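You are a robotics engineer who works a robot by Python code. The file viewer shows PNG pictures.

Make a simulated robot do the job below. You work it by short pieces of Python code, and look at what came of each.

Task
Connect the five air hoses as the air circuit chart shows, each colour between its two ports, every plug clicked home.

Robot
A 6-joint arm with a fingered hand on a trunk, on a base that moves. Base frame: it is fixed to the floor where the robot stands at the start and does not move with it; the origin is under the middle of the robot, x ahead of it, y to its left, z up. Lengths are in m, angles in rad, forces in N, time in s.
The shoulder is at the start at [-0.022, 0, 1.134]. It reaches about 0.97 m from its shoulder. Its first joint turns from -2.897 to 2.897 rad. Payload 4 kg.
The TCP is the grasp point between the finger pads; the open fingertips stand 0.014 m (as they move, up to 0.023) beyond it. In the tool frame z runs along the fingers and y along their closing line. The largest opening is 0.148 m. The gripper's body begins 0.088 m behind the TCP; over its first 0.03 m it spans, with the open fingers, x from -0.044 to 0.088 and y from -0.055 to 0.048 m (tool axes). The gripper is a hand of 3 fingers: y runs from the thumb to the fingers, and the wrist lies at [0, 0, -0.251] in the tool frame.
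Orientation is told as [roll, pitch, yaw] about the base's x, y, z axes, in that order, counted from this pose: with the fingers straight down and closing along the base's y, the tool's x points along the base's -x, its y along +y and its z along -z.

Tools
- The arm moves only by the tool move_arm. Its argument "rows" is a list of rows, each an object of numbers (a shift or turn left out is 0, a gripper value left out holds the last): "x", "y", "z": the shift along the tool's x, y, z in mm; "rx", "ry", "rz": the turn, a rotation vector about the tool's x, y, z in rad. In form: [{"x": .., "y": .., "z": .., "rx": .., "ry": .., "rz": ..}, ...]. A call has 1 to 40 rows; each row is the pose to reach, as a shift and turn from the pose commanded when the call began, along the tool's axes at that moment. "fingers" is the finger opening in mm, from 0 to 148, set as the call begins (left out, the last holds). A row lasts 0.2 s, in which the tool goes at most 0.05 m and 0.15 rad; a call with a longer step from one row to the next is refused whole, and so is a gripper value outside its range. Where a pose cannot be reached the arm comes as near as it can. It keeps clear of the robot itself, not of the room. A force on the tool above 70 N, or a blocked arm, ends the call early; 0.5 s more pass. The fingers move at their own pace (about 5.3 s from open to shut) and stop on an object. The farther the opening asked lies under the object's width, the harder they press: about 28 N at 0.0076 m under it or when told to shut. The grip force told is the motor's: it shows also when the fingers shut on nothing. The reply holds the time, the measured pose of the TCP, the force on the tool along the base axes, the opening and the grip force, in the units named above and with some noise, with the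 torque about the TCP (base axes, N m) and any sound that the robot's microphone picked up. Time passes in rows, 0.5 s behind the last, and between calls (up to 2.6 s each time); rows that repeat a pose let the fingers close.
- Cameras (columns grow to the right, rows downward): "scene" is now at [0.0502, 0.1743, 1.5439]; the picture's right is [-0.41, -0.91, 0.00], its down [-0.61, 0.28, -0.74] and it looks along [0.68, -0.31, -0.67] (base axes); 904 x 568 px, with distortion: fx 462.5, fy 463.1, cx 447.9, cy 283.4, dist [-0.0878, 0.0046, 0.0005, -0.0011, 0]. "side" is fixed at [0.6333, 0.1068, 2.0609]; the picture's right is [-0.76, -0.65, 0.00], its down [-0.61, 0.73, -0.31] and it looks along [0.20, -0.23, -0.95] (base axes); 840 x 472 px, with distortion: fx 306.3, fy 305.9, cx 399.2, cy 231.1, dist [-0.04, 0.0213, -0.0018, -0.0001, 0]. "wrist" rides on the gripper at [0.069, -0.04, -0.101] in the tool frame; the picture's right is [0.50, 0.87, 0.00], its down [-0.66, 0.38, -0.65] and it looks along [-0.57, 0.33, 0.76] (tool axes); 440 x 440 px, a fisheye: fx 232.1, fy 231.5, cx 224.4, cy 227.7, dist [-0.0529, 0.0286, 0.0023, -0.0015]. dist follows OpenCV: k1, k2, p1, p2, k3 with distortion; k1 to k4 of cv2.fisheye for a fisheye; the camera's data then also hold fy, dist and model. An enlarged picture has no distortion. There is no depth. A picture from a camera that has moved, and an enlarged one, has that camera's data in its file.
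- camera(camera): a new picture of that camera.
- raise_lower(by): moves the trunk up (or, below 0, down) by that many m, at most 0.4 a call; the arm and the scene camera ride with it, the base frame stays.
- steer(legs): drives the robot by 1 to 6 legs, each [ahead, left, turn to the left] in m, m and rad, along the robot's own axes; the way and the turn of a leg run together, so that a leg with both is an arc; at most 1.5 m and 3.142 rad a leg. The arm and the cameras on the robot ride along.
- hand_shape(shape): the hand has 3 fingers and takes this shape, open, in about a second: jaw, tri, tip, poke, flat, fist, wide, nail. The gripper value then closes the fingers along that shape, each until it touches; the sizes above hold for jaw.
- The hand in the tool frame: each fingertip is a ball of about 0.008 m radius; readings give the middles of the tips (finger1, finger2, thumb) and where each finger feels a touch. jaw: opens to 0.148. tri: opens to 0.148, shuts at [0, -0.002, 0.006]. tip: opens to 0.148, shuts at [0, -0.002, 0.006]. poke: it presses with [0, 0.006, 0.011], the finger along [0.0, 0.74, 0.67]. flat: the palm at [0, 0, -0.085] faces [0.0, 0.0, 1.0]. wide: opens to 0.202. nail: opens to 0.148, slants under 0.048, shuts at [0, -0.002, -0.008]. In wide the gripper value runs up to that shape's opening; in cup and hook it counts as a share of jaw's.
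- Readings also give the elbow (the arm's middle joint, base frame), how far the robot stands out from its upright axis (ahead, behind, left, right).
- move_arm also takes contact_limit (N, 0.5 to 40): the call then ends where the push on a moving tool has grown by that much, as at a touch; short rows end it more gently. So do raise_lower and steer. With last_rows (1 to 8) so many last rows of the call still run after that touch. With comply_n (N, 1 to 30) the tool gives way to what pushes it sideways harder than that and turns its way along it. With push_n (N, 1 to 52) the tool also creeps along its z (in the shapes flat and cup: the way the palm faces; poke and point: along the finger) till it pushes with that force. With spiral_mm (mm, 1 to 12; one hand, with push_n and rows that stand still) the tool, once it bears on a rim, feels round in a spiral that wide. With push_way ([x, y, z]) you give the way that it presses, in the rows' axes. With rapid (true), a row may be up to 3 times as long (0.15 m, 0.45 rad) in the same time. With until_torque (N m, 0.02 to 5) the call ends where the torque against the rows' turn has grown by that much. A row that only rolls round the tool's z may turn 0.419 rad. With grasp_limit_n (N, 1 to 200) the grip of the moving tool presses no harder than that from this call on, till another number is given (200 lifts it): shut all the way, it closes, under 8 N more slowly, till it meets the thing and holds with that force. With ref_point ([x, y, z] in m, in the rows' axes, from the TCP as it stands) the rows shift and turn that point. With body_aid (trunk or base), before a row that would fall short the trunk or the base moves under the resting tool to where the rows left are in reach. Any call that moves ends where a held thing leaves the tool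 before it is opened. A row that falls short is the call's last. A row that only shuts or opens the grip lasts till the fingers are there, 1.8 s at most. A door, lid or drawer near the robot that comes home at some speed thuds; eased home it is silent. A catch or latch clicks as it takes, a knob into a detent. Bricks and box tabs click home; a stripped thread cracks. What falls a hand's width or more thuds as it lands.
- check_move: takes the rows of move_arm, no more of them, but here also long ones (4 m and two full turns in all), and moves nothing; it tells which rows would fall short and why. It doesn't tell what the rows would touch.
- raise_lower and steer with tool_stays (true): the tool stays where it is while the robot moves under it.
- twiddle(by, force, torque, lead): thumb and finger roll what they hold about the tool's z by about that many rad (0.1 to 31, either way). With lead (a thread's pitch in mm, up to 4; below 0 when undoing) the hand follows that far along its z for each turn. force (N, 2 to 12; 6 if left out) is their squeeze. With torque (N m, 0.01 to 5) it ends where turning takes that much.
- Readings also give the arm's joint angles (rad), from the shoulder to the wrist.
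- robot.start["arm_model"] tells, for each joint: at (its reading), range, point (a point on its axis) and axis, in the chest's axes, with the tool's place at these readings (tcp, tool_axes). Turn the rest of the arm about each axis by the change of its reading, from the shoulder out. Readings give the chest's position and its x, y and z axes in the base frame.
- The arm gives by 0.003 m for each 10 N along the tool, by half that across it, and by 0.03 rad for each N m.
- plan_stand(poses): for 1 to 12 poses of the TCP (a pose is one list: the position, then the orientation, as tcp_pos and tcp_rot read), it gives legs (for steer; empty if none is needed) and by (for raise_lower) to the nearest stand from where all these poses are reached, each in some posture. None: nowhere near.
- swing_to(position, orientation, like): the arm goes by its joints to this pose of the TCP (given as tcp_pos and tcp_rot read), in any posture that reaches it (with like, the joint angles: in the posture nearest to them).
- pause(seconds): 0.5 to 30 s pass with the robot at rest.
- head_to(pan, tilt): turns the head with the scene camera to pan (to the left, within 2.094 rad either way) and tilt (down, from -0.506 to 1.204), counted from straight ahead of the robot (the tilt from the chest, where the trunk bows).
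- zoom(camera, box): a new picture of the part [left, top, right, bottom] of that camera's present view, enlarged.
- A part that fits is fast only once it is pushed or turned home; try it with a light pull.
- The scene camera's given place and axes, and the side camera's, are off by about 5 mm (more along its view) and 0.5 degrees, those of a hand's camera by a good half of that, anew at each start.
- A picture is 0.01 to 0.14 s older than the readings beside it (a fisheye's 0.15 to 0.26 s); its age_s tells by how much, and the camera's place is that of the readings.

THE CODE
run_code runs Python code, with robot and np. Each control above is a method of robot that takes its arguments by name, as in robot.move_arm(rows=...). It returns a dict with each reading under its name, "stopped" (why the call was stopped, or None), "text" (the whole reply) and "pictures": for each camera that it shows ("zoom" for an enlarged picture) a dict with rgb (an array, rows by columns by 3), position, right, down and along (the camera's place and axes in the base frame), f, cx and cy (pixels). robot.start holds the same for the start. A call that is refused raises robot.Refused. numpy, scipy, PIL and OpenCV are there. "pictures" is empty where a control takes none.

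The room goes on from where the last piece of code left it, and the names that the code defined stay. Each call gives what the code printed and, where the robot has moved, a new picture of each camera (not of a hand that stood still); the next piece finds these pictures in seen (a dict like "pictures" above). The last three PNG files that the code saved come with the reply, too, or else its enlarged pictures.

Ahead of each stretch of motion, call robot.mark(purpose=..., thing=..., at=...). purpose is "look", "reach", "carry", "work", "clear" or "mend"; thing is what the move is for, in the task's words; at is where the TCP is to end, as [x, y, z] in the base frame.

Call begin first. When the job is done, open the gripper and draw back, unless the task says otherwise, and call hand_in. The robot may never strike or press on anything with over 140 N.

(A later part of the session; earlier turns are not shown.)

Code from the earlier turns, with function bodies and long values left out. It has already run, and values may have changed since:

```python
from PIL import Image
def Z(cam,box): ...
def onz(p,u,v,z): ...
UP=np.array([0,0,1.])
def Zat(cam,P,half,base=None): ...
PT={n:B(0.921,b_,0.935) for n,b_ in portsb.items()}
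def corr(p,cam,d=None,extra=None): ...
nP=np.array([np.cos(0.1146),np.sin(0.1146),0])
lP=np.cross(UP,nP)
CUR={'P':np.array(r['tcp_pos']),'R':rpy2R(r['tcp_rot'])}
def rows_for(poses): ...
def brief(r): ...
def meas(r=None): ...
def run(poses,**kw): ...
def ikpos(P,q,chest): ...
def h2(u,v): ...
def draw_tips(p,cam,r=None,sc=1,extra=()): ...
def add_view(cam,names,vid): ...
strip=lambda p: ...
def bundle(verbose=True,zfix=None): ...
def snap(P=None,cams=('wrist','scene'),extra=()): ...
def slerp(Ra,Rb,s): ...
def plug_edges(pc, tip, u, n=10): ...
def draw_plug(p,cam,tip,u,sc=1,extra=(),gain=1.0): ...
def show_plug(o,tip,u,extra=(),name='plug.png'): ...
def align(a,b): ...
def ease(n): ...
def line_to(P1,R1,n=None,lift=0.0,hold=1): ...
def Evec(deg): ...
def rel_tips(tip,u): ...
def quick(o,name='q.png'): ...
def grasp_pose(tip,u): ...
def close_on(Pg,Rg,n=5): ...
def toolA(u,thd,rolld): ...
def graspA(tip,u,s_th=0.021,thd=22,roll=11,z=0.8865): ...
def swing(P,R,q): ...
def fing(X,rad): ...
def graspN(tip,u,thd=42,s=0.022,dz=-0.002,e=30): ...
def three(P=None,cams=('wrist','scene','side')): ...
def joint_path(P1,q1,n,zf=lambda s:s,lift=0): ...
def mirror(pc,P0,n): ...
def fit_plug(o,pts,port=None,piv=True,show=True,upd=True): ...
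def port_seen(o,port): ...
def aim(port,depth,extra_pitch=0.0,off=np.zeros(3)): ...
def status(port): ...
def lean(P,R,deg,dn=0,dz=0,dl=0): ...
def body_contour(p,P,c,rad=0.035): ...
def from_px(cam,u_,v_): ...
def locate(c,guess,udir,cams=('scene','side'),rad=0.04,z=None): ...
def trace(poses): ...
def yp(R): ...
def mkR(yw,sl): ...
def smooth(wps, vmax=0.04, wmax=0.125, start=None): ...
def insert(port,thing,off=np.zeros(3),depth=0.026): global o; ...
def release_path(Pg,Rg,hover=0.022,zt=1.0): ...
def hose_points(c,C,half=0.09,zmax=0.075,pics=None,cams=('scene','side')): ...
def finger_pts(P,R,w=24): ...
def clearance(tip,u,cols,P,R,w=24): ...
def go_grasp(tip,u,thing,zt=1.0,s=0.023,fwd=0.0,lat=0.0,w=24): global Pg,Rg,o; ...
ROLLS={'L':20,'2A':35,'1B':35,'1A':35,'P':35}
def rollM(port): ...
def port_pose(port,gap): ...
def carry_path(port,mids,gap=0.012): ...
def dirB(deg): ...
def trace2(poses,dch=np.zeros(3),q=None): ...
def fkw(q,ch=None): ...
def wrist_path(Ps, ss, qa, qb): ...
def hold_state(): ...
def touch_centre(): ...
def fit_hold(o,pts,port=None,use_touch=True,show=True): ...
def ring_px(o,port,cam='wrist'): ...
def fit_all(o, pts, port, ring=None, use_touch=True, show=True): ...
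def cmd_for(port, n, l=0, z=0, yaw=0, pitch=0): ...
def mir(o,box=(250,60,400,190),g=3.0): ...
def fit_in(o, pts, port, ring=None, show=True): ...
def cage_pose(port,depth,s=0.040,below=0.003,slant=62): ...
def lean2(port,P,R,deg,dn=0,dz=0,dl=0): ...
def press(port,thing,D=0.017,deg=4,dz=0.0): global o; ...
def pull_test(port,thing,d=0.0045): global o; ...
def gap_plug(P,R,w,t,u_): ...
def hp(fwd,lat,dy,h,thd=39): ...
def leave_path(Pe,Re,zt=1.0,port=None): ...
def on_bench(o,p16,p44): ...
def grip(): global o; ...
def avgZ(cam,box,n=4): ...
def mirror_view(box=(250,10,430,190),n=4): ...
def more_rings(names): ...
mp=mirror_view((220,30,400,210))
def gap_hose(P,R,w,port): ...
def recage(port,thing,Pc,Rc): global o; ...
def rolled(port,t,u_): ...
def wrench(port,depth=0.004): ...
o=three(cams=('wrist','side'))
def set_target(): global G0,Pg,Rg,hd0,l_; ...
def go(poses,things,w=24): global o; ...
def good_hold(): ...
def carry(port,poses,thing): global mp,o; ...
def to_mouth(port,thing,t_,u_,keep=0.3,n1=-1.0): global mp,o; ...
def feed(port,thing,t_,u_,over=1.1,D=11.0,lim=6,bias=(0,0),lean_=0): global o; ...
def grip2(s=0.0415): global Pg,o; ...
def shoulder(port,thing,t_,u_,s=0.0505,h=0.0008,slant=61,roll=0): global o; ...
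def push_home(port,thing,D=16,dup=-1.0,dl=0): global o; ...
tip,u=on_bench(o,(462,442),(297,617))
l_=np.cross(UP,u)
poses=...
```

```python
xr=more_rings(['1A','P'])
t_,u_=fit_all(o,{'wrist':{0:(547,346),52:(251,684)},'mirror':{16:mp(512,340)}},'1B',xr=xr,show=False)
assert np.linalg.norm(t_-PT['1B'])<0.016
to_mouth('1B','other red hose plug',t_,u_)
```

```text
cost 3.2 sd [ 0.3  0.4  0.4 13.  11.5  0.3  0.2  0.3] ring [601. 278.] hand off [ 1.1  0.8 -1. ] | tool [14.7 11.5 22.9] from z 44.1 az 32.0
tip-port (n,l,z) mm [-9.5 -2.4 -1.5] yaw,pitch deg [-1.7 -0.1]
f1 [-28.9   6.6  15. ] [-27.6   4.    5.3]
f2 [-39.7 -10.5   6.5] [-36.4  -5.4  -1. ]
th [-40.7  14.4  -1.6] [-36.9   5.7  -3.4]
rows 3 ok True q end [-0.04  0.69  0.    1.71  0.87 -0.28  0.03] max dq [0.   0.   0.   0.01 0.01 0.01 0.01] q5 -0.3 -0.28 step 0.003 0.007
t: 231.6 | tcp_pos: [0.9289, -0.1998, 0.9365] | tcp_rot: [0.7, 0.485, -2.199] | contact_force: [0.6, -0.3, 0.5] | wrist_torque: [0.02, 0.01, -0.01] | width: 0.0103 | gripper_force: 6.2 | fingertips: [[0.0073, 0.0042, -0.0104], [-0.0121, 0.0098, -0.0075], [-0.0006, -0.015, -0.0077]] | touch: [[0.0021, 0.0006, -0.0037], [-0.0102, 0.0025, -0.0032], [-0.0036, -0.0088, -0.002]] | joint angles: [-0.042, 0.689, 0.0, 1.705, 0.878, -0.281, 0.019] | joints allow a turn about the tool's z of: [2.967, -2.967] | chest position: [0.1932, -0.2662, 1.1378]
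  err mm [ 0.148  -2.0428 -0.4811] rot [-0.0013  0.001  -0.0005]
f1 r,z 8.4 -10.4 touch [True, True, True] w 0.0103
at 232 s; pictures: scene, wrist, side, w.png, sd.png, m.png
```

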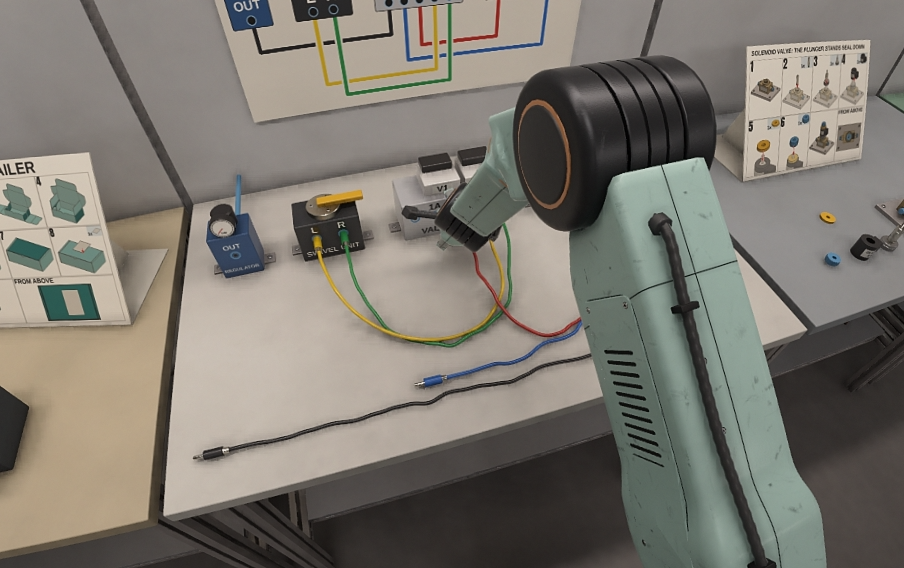

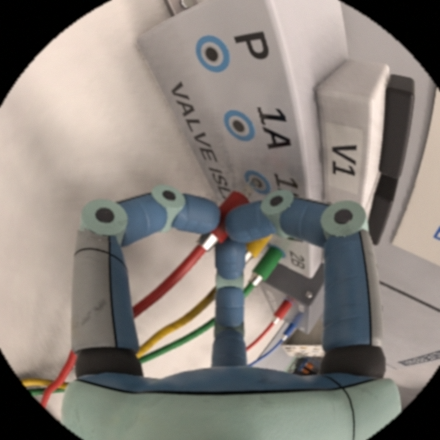

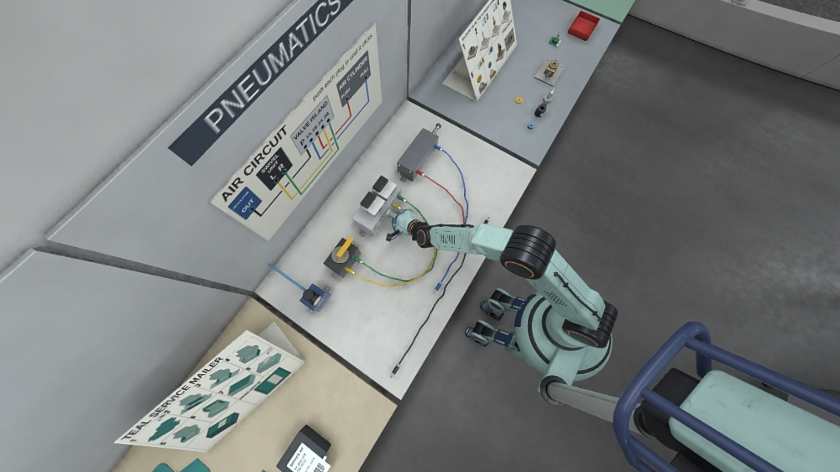

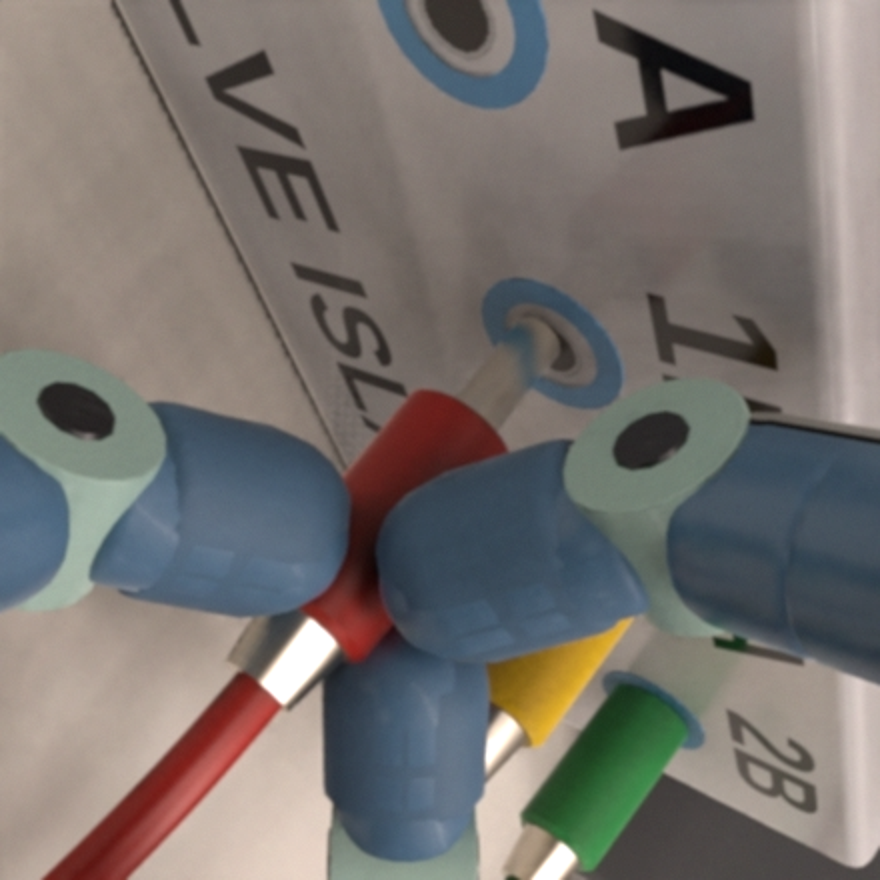

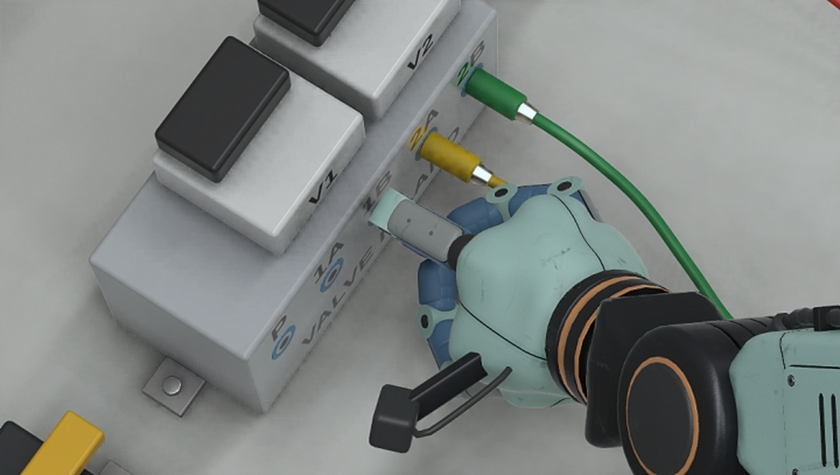

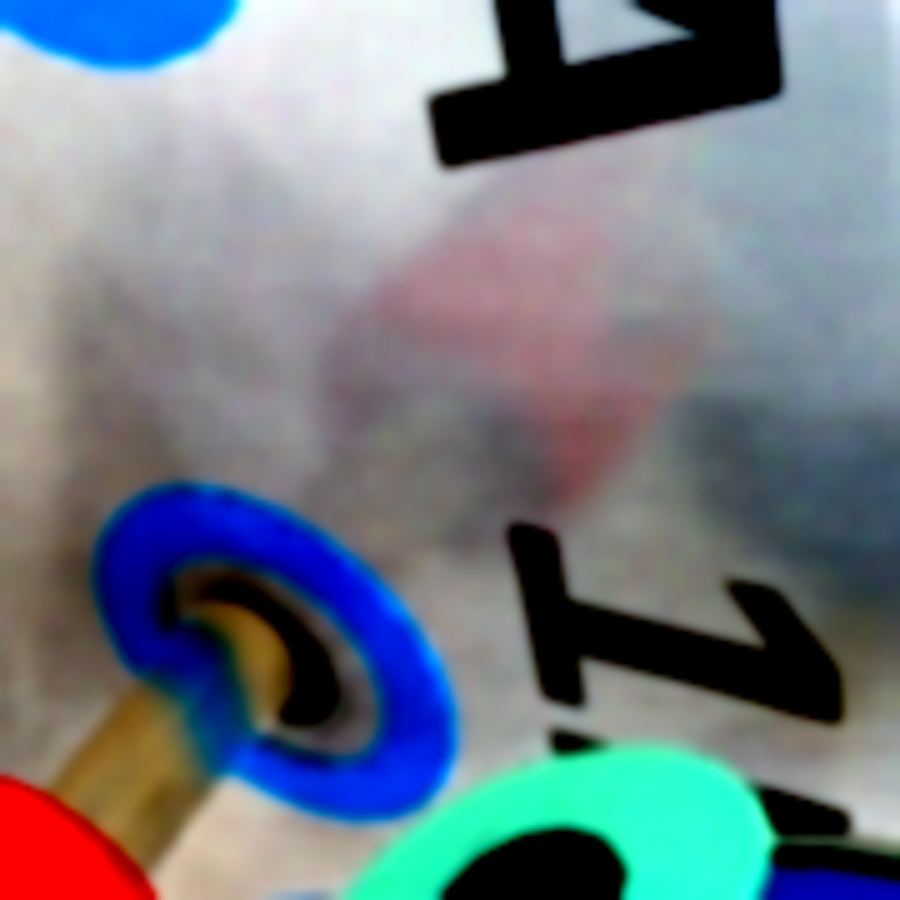

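```python
xr=more_rings(['1A','P'])
t_,u_=fit_all(o,{'wrist':{0:(544,334),52:(258,684)},'mirror':{16:mp(440,428)}},'1B',ring=mp(271,656),xr=xr,show=False)
if np.linalg.norm(np.cross(t_-PT['1B'],nP))<0.0025: r=feed('1B','other red hose plug',t_,u_,lean_=3)
```

```text
cost 1.6 sd [ 0.3  0.4  0.4 13.9 12.1  0.3  0.2  0.3] ring [548. 342.] hand off [ 1.   1.3 -0.9] | tool [16.7  9.9 24. ] from z 44.1 az 28.9
tip-port (n,l,z) mm [ 0.4  0.7 -0.7] yaw,pitch deg [ 1.4 -0.6]
f1 [-32.4   4.8  15.3] [-31.9   2.9   6.3]
f2 [-40.2 -12.2   7.4] [-38.4  -6.4   1.3]
th [-41.7  13.6  -1.2] [-37.4   6.   -2.9]
t: 233.7 | tcp_pos: [0.9373, -0.198, 0.9377] | tcp_rot: [0.751, 0.523, -2.187] | contact_force: [-3.7, 0.6, -0.6] | wrist_torque: [0.0, 0.03, 0.0] | width: 0.0092 | gripper_force: 8.5 | fingertips: [[0.0063, 0.0035, -0.0097], [-0.0131, 0.0088, -0.0075], [-0.0006, -0.015, -0.0077]] | touch: [[0.0018, 0.0006, -0.0026], [-0.01, 0.0008, -0.0009], [-0.0048, -0.0088, -0.0024]] | joint angles: [-0.047, 0.71, 0.0, 1.702, 0.737, -0.34, 0.178] | joints allow a turn about the tool's z of: [2.793, -3.142] | chest position: [0.1912, -0.2652, 1.1381]
  err mm [-1.7568 -1.2305  0.0236] rot [-0.004   0.0029 -0.003 ]
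f1 r,z 7.2 -9.700000000000001 touch [True, True, True] w 0.0092
nominal tip-port [ 8.  -0.2  3.2] force n,l,z [-3.6  1.  -0.6]
at 234 s; pictures: scene, wrist, side, w.png, sd.png
```

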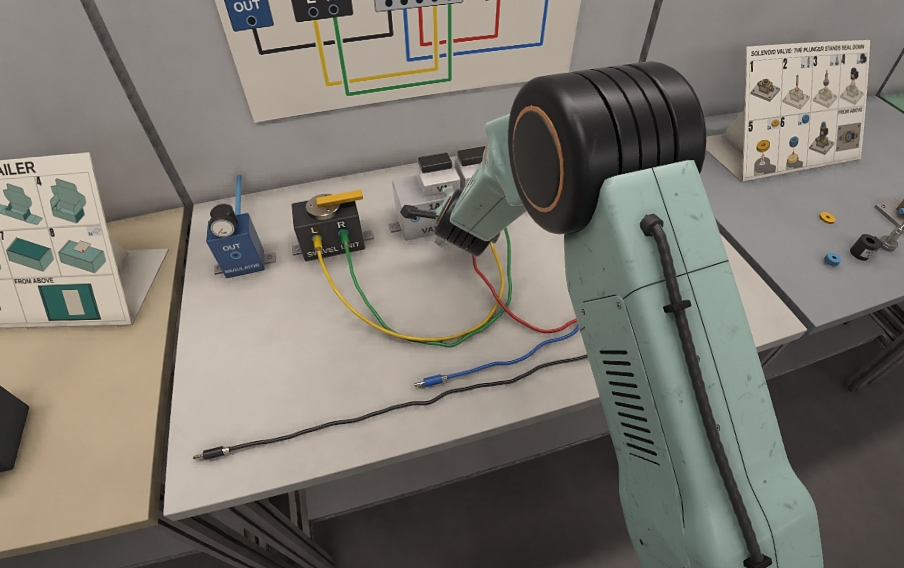

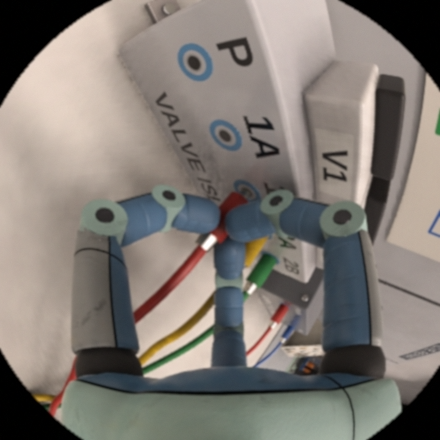

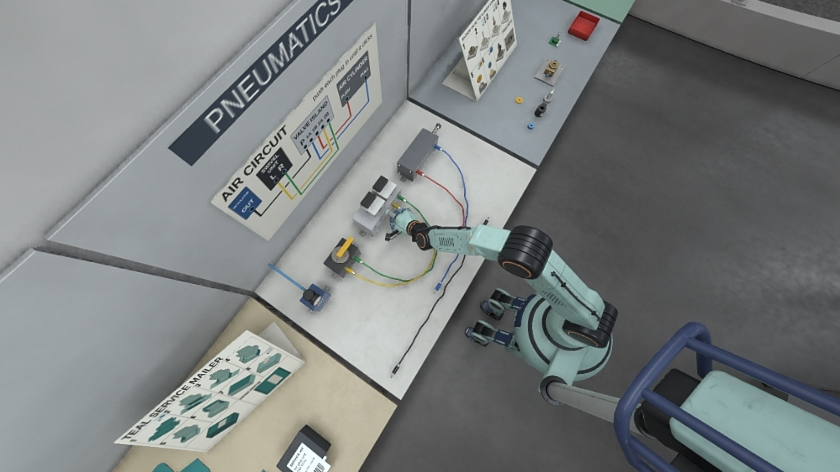

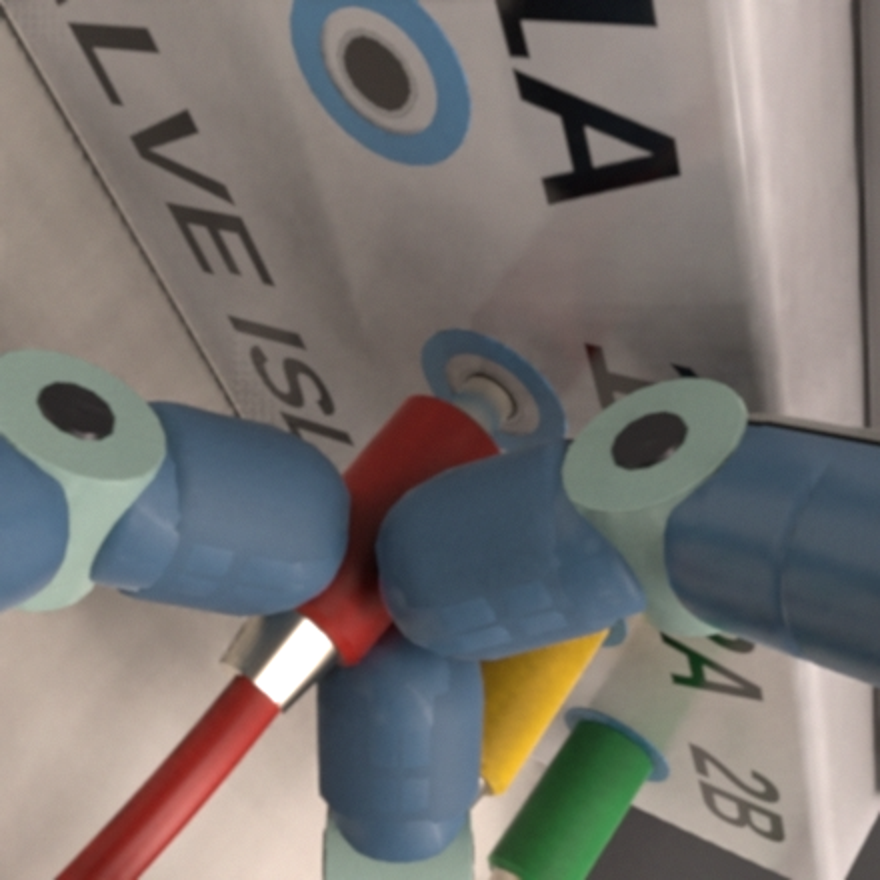

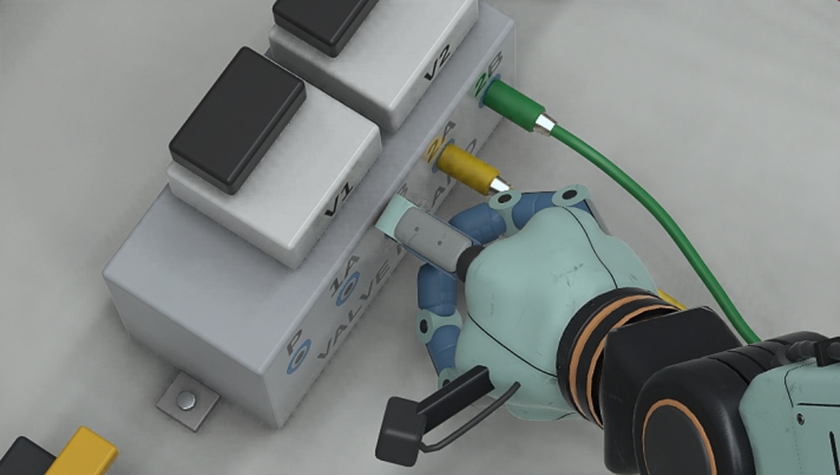

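```python
xr=more_rings(['1A','P'])
t_,u_=fit_in(o,{'wrist':{16:(455,442),52:(253,685)}},'1B',ring=(490,393),xr=xr,show=False)
shoulder('1B','other red hose plug',t_,u_,h=0.0,slant=60,roll=29)
```

```text
cost 8.2 depth mm 8.3 yaw,pitch [-2.   0.1] hand off [ 0.5  1.6 -2.1] from z 40.8 az 31.8
f1 [-33.3   4.9  13.5] [-31.4   2.9   5. ]
f2 [-40.6 -12.3   5.5] [-36.6  -5.4  -1.8]
th [-42.   13.5  -2.2] [-38.2   5.3  -4. ]
shift n,l,up [-11.1  -0.2  -1.5]
rows 5 ok True q end [-0.08  0.76  0.    1.82  0.49 -0.72  0.25] max dq [0.01 0.02 0.   0.04 0.08 0.12 0.03] q5 -0.72 -0.35 step 0.004 0.094
t: 235.6 | tcp_pos: [0.9268, -0.1996, 0.9367] | tcp_rot: [1.07, 0.426, -1.949] | contact_force: [-0.1, -0.1, 0.6] | wrist_torque: [-0.01, 0.0, 0.0] | width: 0.0193 | gripper_force: 0.1 | fingertips: [[0.0145, 0.009, -0.0079], [-0.0153, 0.0089, -0.0084], [0.0006, -0.0167, -0.0077]] | joint angles: [-0.079, 0.759, 0.0, 1.826, 0.497, -0.724, 0.244] | joints allow a turn about the tool's z of: [2.618, -3.142] | chest position: [0.193, -0.2659, 1.1373]
  err mm [-1.3114 -0.7535  0.2628] rot [-0.0039  0.0017 -0.0015]
t: 237.4 | tcp_pos: [0.9263, -0.1991, 0.9351] | tcp_rot: [1.07, 0.428, -1.953] | contact_force: [-2.3, -0.7, 1.9] | mean force: [-1.32, 0.12, 0.83] | wrist_torque: [0.01, 0.02, -0.01] | width: 0.0073 | gripper_force: 4.8 | fingertips: [[0.0076, 0.0038, -0.0095], [-0.0099, 0.0067, -0.0077], [0.0001, -0.0131, -0.0082]] | touch: [[0.0036, 0.0016, -0.0012], [-0.0058, 0.002, -0.0002], [-0.0032, -0.0082, -0.0039]] | joint angles: [-0.079, 0.757, 0.0, 1.827, 0.501, -0.724, 0.243] | joints allow a turn about the tool's z of: [2.618, -3.142] | chest position: [0.1926, -0.266, 1.1373]
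  err mm [-1.7485 -0.1977 -1.3372] rot [-0.002   0.001  -0.0055]
nominal tip-port [-3.4  1.1  5.4] force n,l,z [-1.3  0.3  0.8]
 rolled f1 [-45.9   1.9  13. ] [-40.9   2.    4.9]
 rolled f2 [-50.6  -9.5   0.3] [-43.7  -3.2  -2.4]
 rolled th [-52.4  12.6  -0.5] [-48.6   6.8  -3. ]
at 237 s; pictures: scene, wrist, side, w.png, sd.png
```

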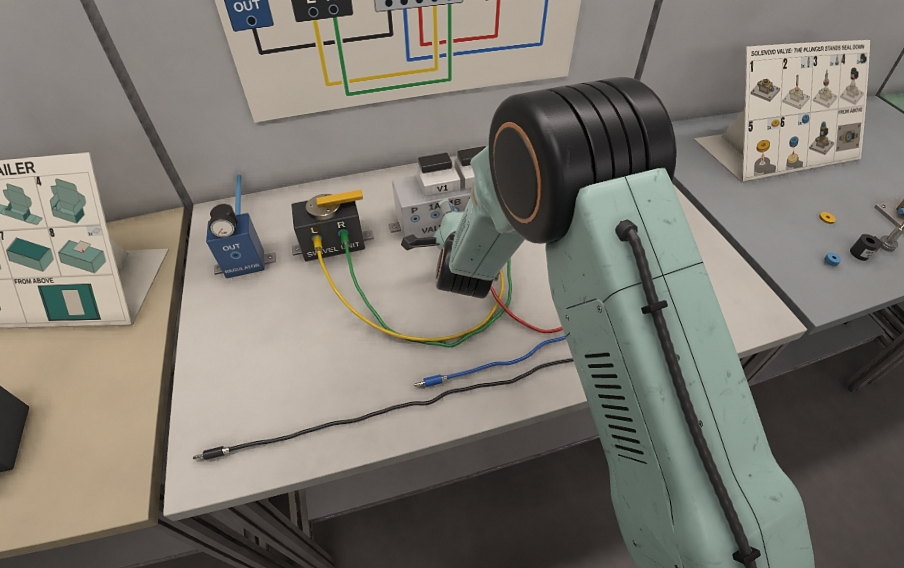

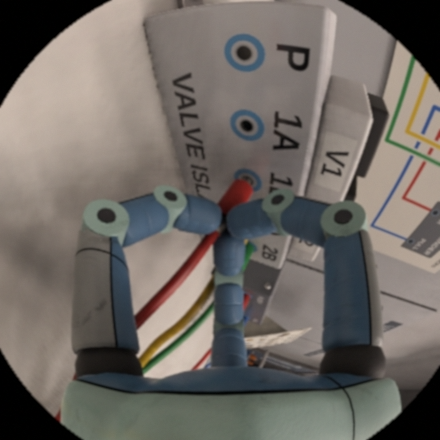

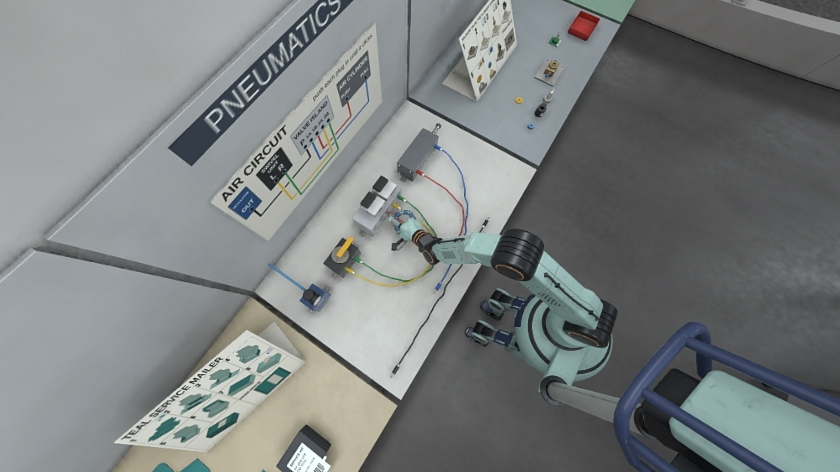

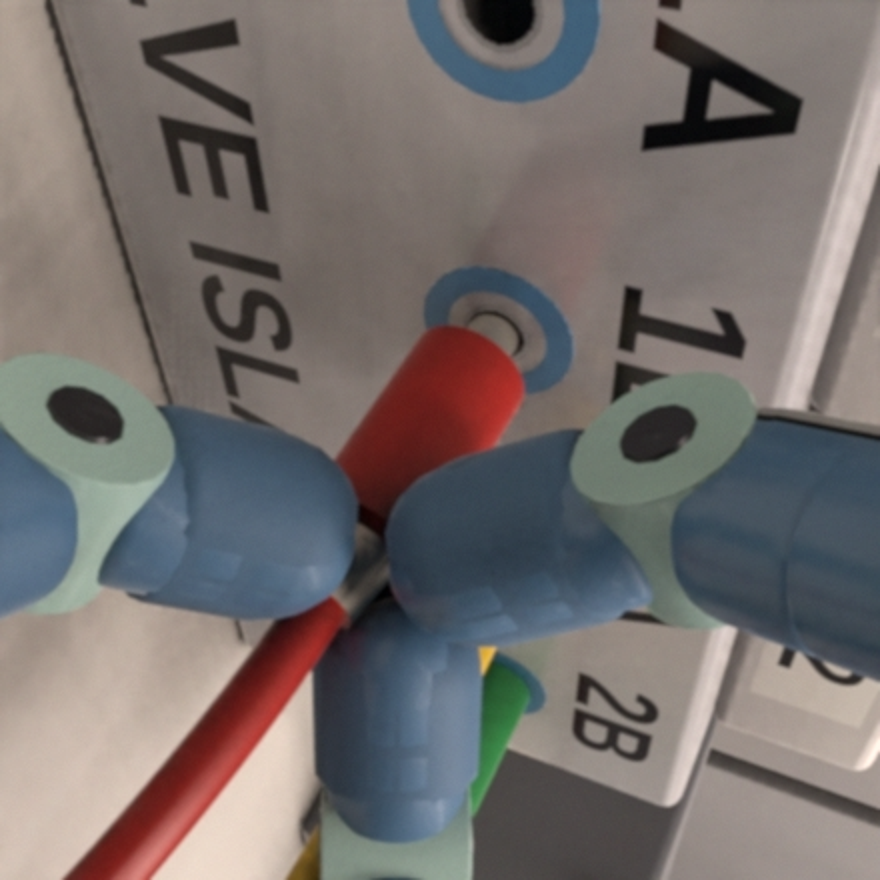

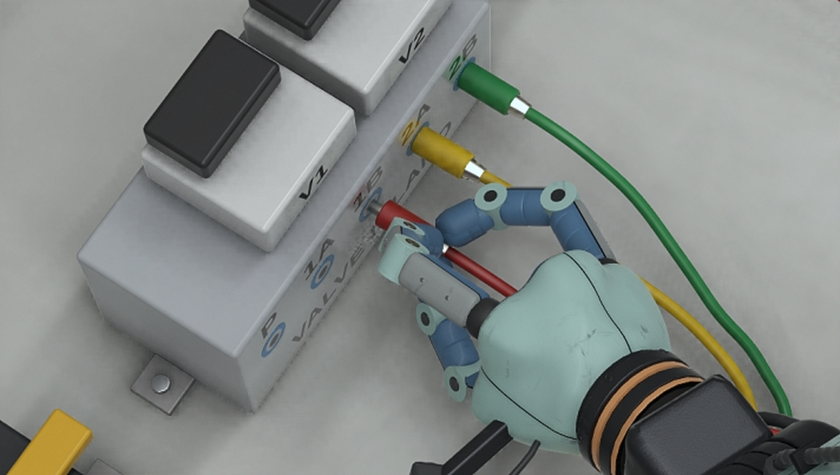

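```python
ok=push_home('1B','other red hose plug',dup=-0.5)
Image.fromarray(Z('scene',[370,300,570,425])['rgb']).save('s.png')
```

```text
t: 238.8 | tcp_pos: [0.9316, -0.199, 0.936] | tcp_rot: [1.061, 0.427, -1.956] | contact_force: [-27.0, -2.8, 4.1] | wrist_torque: [-0.01, 0.1, -0.05] | width: 0.0114 | gripper_force: 4.8 | fingertips: [[0.0077, 0.0047, -0.0109], [-0.0106, 0.0064, -0.0085], [0.0002, -0.014, -0.0087]] | touch: [[0.0022, -0.001, -0.0041], [-0.0063, 0.0017, -0.0015], [-0.0011, -0.0085, -0.0018]] | joint angles: [-0.077, 0.768, 0.0, 1.798, 0.515, -0.698, 0.225] | joints allow a turn about the tool's z of: [2.793, -3.142] | chest position: [0.1895, -0.2664, 1.1375]
  err mm [-12.4729  -0.4148   0.9361] rot [ 0.0001  0.009  -0.0048]
nominal tip-port [1.9 0.6 6. ] force n,l,z [-27.1   0.3   4.1]
 rolled f1 [-48.9   1.4  14.7] [-46.9   3.7   4.7]
 rolled f2 [-54.4  -9.1   0.4] [-47.7  -2.9  -1.9]
 rolled th [-55.1  13.9  -0.1] [-48.3   8.5  -2.2]
moment about the pin (n,l,z) [ 0.01  0.22 -0.  ]
SNAP False
at 239 s; pictures: scene, wrist, side, w.png, sd.png, s.png
```

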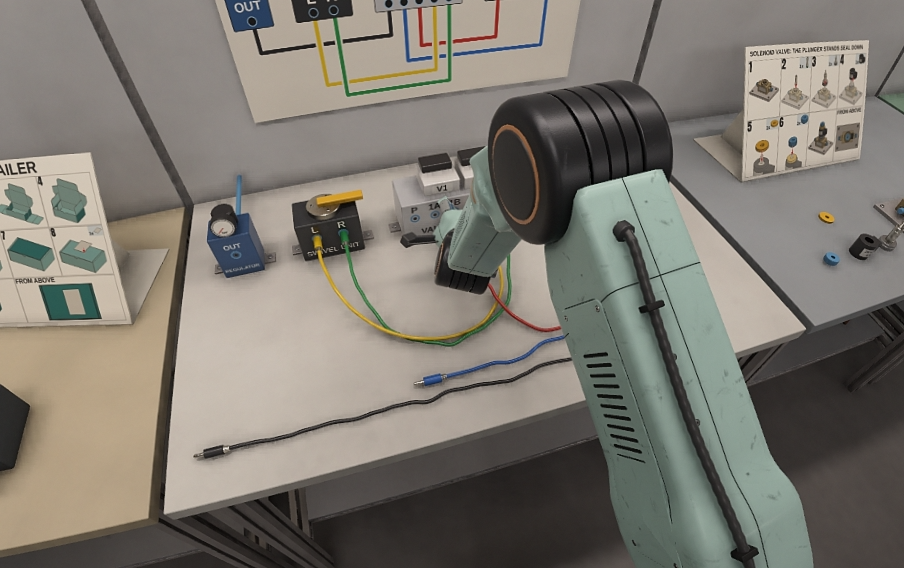

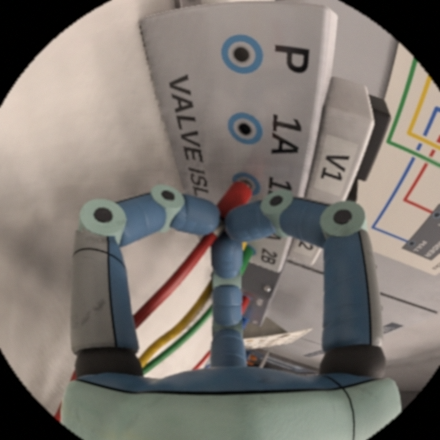

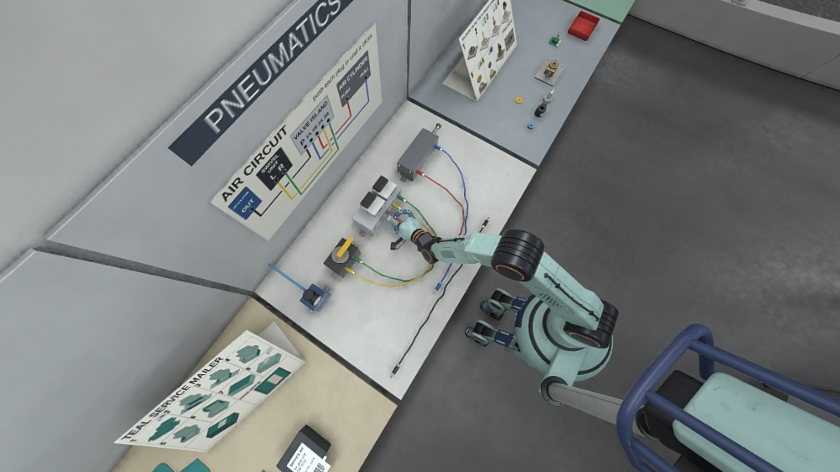

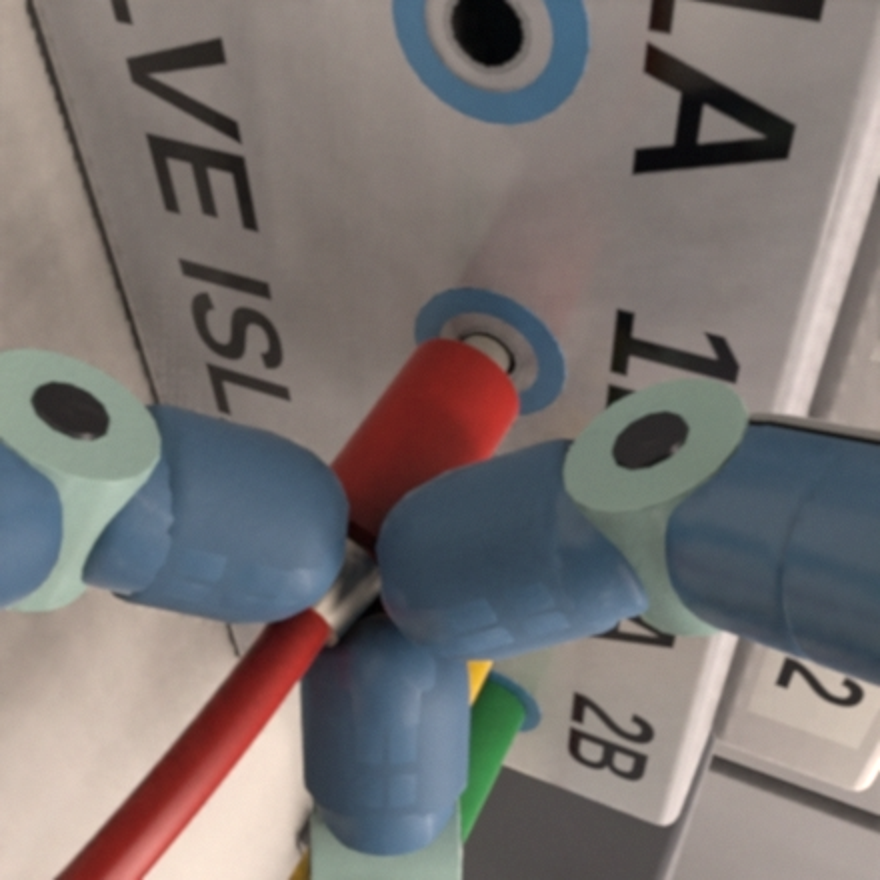

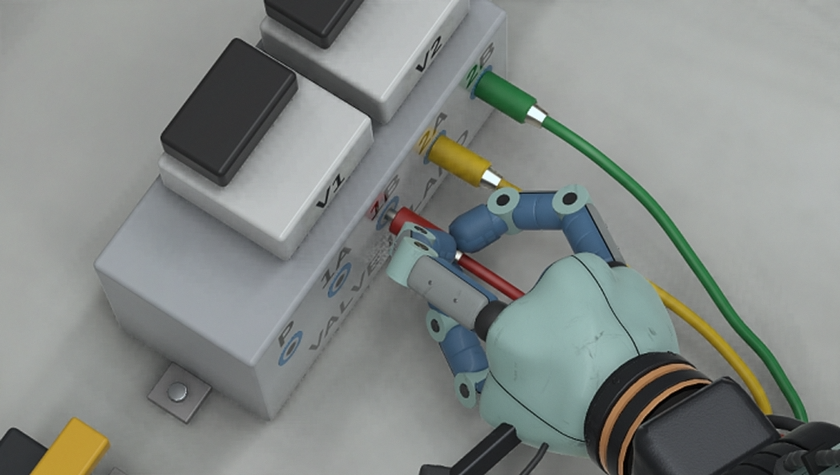

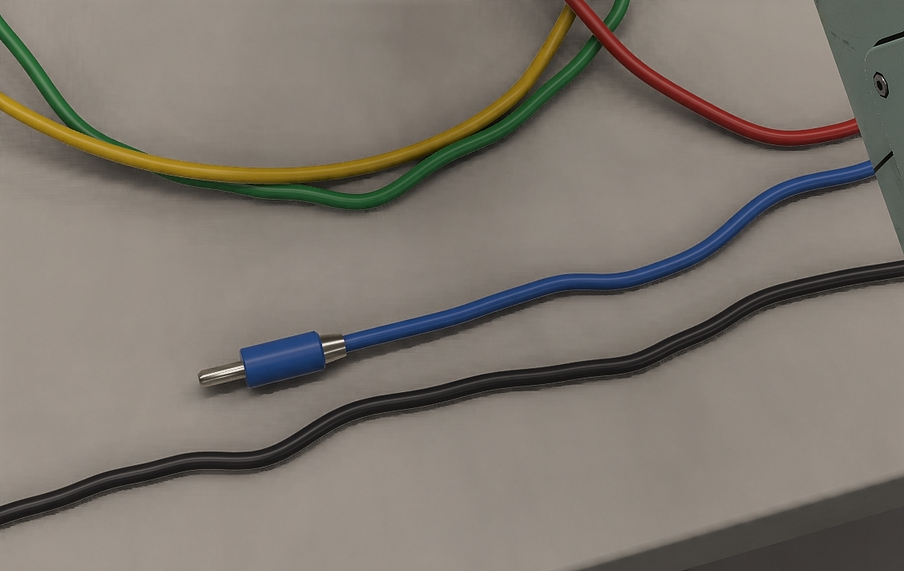

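```python
def unbind(port,thing,dz,dl=0,dn=0):
    global o
    P0,R_0=CUR['P'],CUR['R']
    robot.mark(purpose='work',thing=thing,at=(meas()[0]+0.006*nP).tolist())
    r=run([(P0+k*(dz*UP+dl*lP+dn*nP)/1000,R_0) for k in (0.4,0.75,1)]);status(port);rolled(port,PT[port]+0.016*nP,nP);wrench(port)
    ok='snap' in r['text'] or 'click' in r['text'];print('SNAP',ok)
    if ok: pull_test(port,thing,d=0.0045)
    o=three(cams=('wrist','side'));quick(o);return ok
ok=unbind('1B','other red hose plug',3.0)
```

```text
t: 239.5 | tcp_pos: [0.9347, -0.1982, 0.9379] | tcp_rot: [1.062, 0.425, -1.955] | contact_force: [-17.1, 0.1, 0.3] | wrist_torque: [0.0, 0.03, -0.04] | width: 0.0101 | gripper_force: 5.1 | fingertips: [[0.0069, 0.0045, -0.0097], [-0.0111, 0.0046, -0.0087], [0.0002, -0.014, -0.0087]] | touch: [[0.0022, -0.0005, -0.0026], [-0.0059, 0.0015, -0.0017], [-0.0023, -0.0095, -0.0023]] | joint angles: [-0.077, 0.768, 0.0, 1.789, 0.517, -0.691, 0.22] | joints allow a turn about the tool's z of: [2.793, -3.142] | chest position: [0.1901, -0.2653, 1.1382] | heard: snap
  err mm [-9.2999  0.0115 -0.1639] rot [-0.0021  0.0089 -0.0042]
nominal tip-port [5.1 1.1 7.9] force n,l,z [-17.    2.1   0.3]
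 rolled f1 [-45.1   0.7  15.2] [-42.3   2.7   6. ]
 rolled f2 [-52.1  -8.4   1.3] [-44.6  -3.1   0.3]
 rolled th [-51.9  13.4   1.8] [-46.3   8.3  -1.4]
moment about the pin (n,l,z) [-0.    0.   -0.06]
SNAP True
t: 240.6 | tcp_pos: [0.9299, -0.2003, 0.9368] | tcp_rot: [1.069, 0.426, -1.953] | contact_force: [3.1, 1.7, 0.0] | wrist_torque: [0.01, -0.01, -0.03] | width: 0.0048 | gripper_force: 9.8 | fingertips: [[0.0049, 0.0031, -0.0115], [-0.0076, 0.0059, -0.0064], [-0.0003, -0.0124, -0.0079]] | touch: [[-0.0005, 0.0, -0.0032], [-0.0066, -0.0001, -0.0002], [-0.0022, -0.0075, -0.0028]] | joint angles: [-0.077, 0.757, 0.0, 1.819, 0.501, -0.719, 0.239] | joints allow a turn about the tool's z of: [2.793, -3.142] | chest position: [0.1926, -0.2656, 1.1376]
  err mm [-0.5155 -1.5645 -1.2639] rot [-0.0035  0.0026 -0.0051]
nominal tip-port [ 0.1 -0.5  7. ] force n,l,z [3.3 1.3 0. ]
at 241 s; pictures: scene, wrist, side, w.png, sd.png
```

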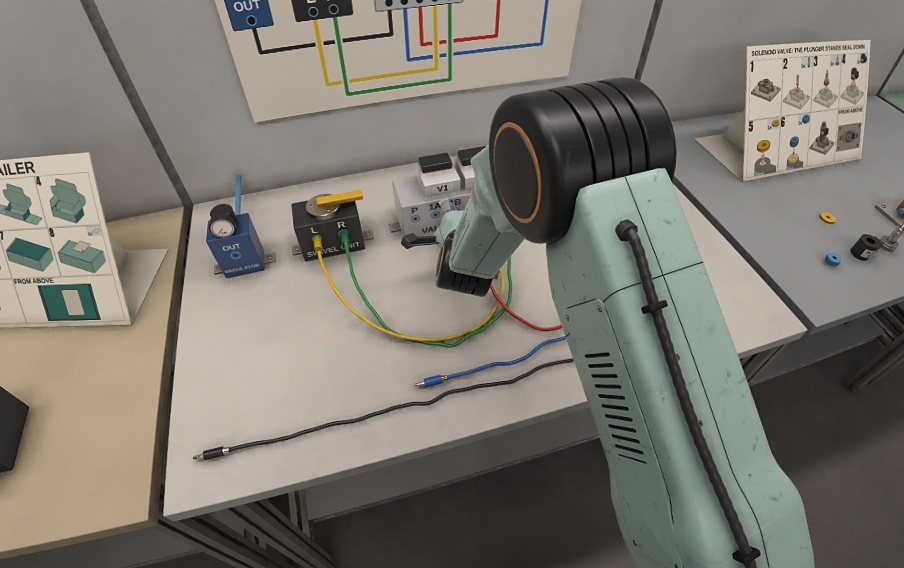

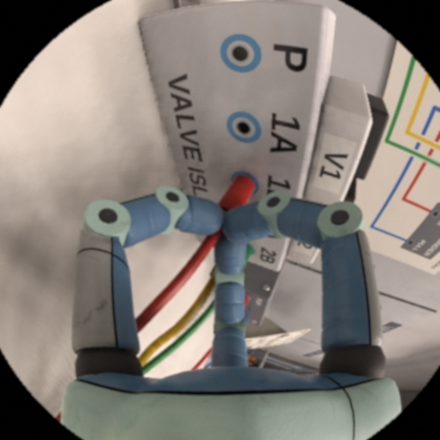

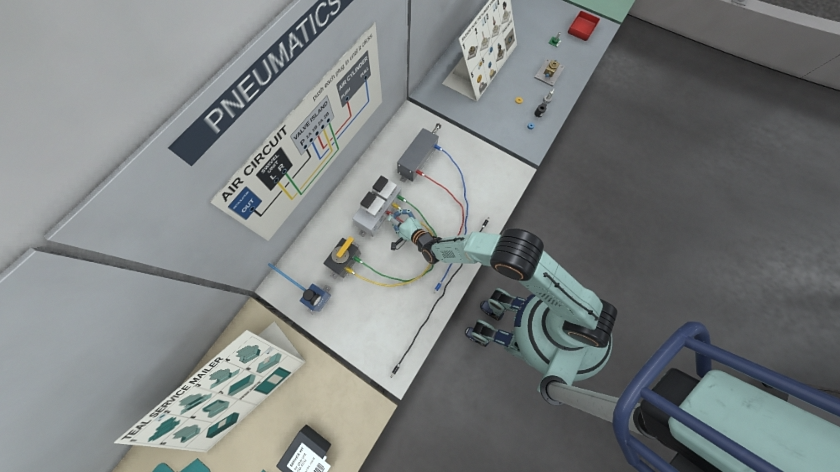

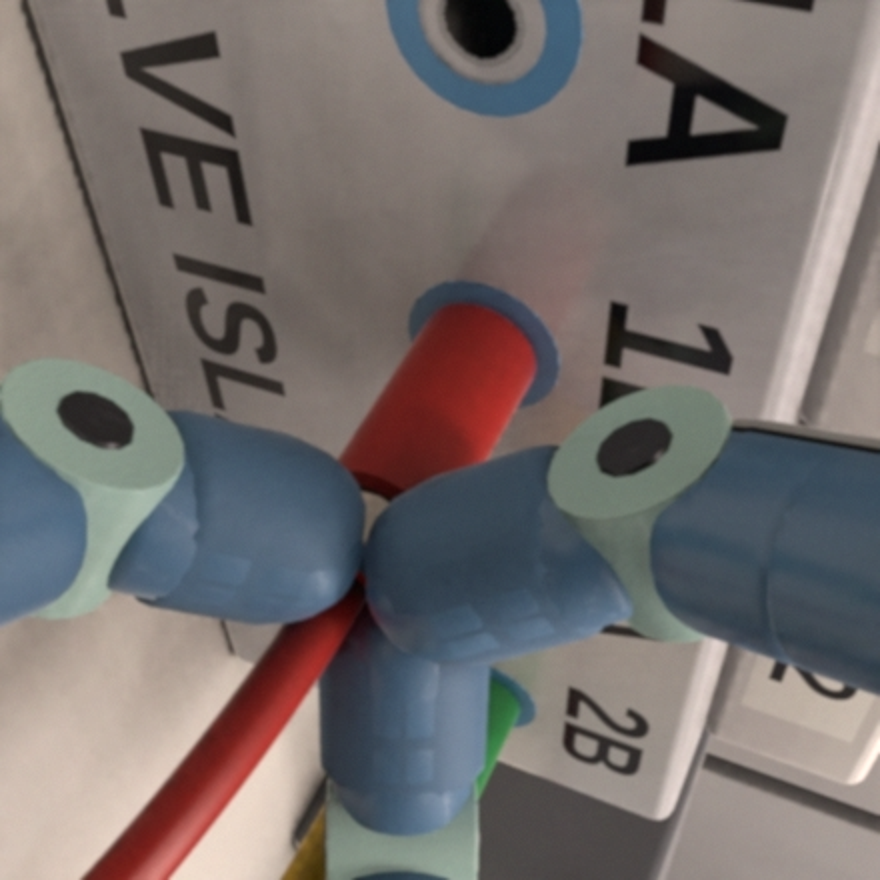

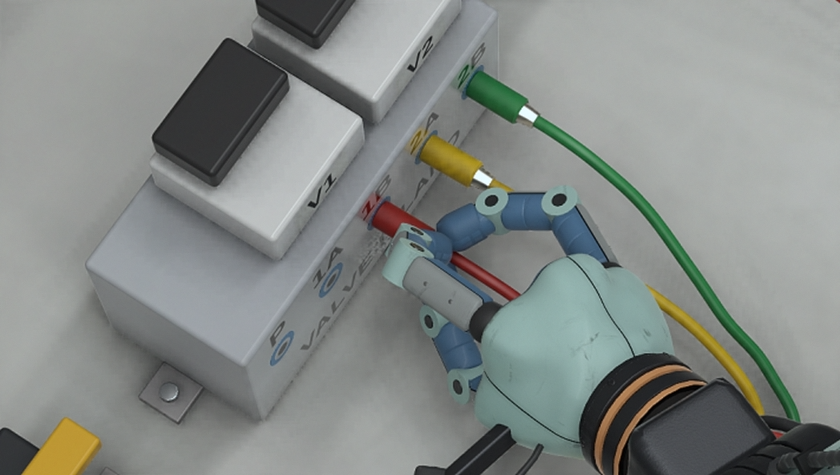

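```python
tip,u=locate('b',from_px('scene',433,380),dirB(90));set_target();F=np.stack([u,l_,UP],1)
pz=corr(Z('scene',[370,300,570,425]),'scene')
K=np.array([onz(pz,*uv,0.883) for uv in [(100,478),(190,461),(255,460),(290,448),(330,422),(370,405),(430,396),(490,382),(560,372),(630,366),(690,340)]])
G=np.array([onz(pz,*uv,0.883) for uv in [(190,180),(260,191),(310,192),(355,201),(390,192),(430,163),(490,134),(540,90)]])
print(((K-tip)@F*1000)[:,:2].round().tolist());print(((G-tip)@F*1000)[:,:2].round().tolist())
Image.fromarray(Zat('side',tip,45)['rgb']).save('sd.png')
```

```text
scene [ 0.6069 -0.1741  0.8868] dir deg 88.8 fit mm 0.12
side [ 0.6071 -0.1743  0.8868] dir deg 89.5 fit mm 0.17
[[40.0, 23.0], [9.0, 25.0], [-12.0, 31.0], [-24.0, 29.0], [-40.0, 24.0], [-55.0, 21.0], [-76.0, 24.0], [-98.0, 24.0], [-123.0, 27.0], [-147.0, 32.0], [-171.0, 28.0]]
[[-16.0, -86.0], [-40.0, -74.0], [-58.0, -69.0], [-73.0, -60.0], [-86.0, -61.0], [-105.0, -69.0], [-130.0, -75.0], [-156.0, -90.0]]
at 241 s; pictures: loc.png, sd.png
```

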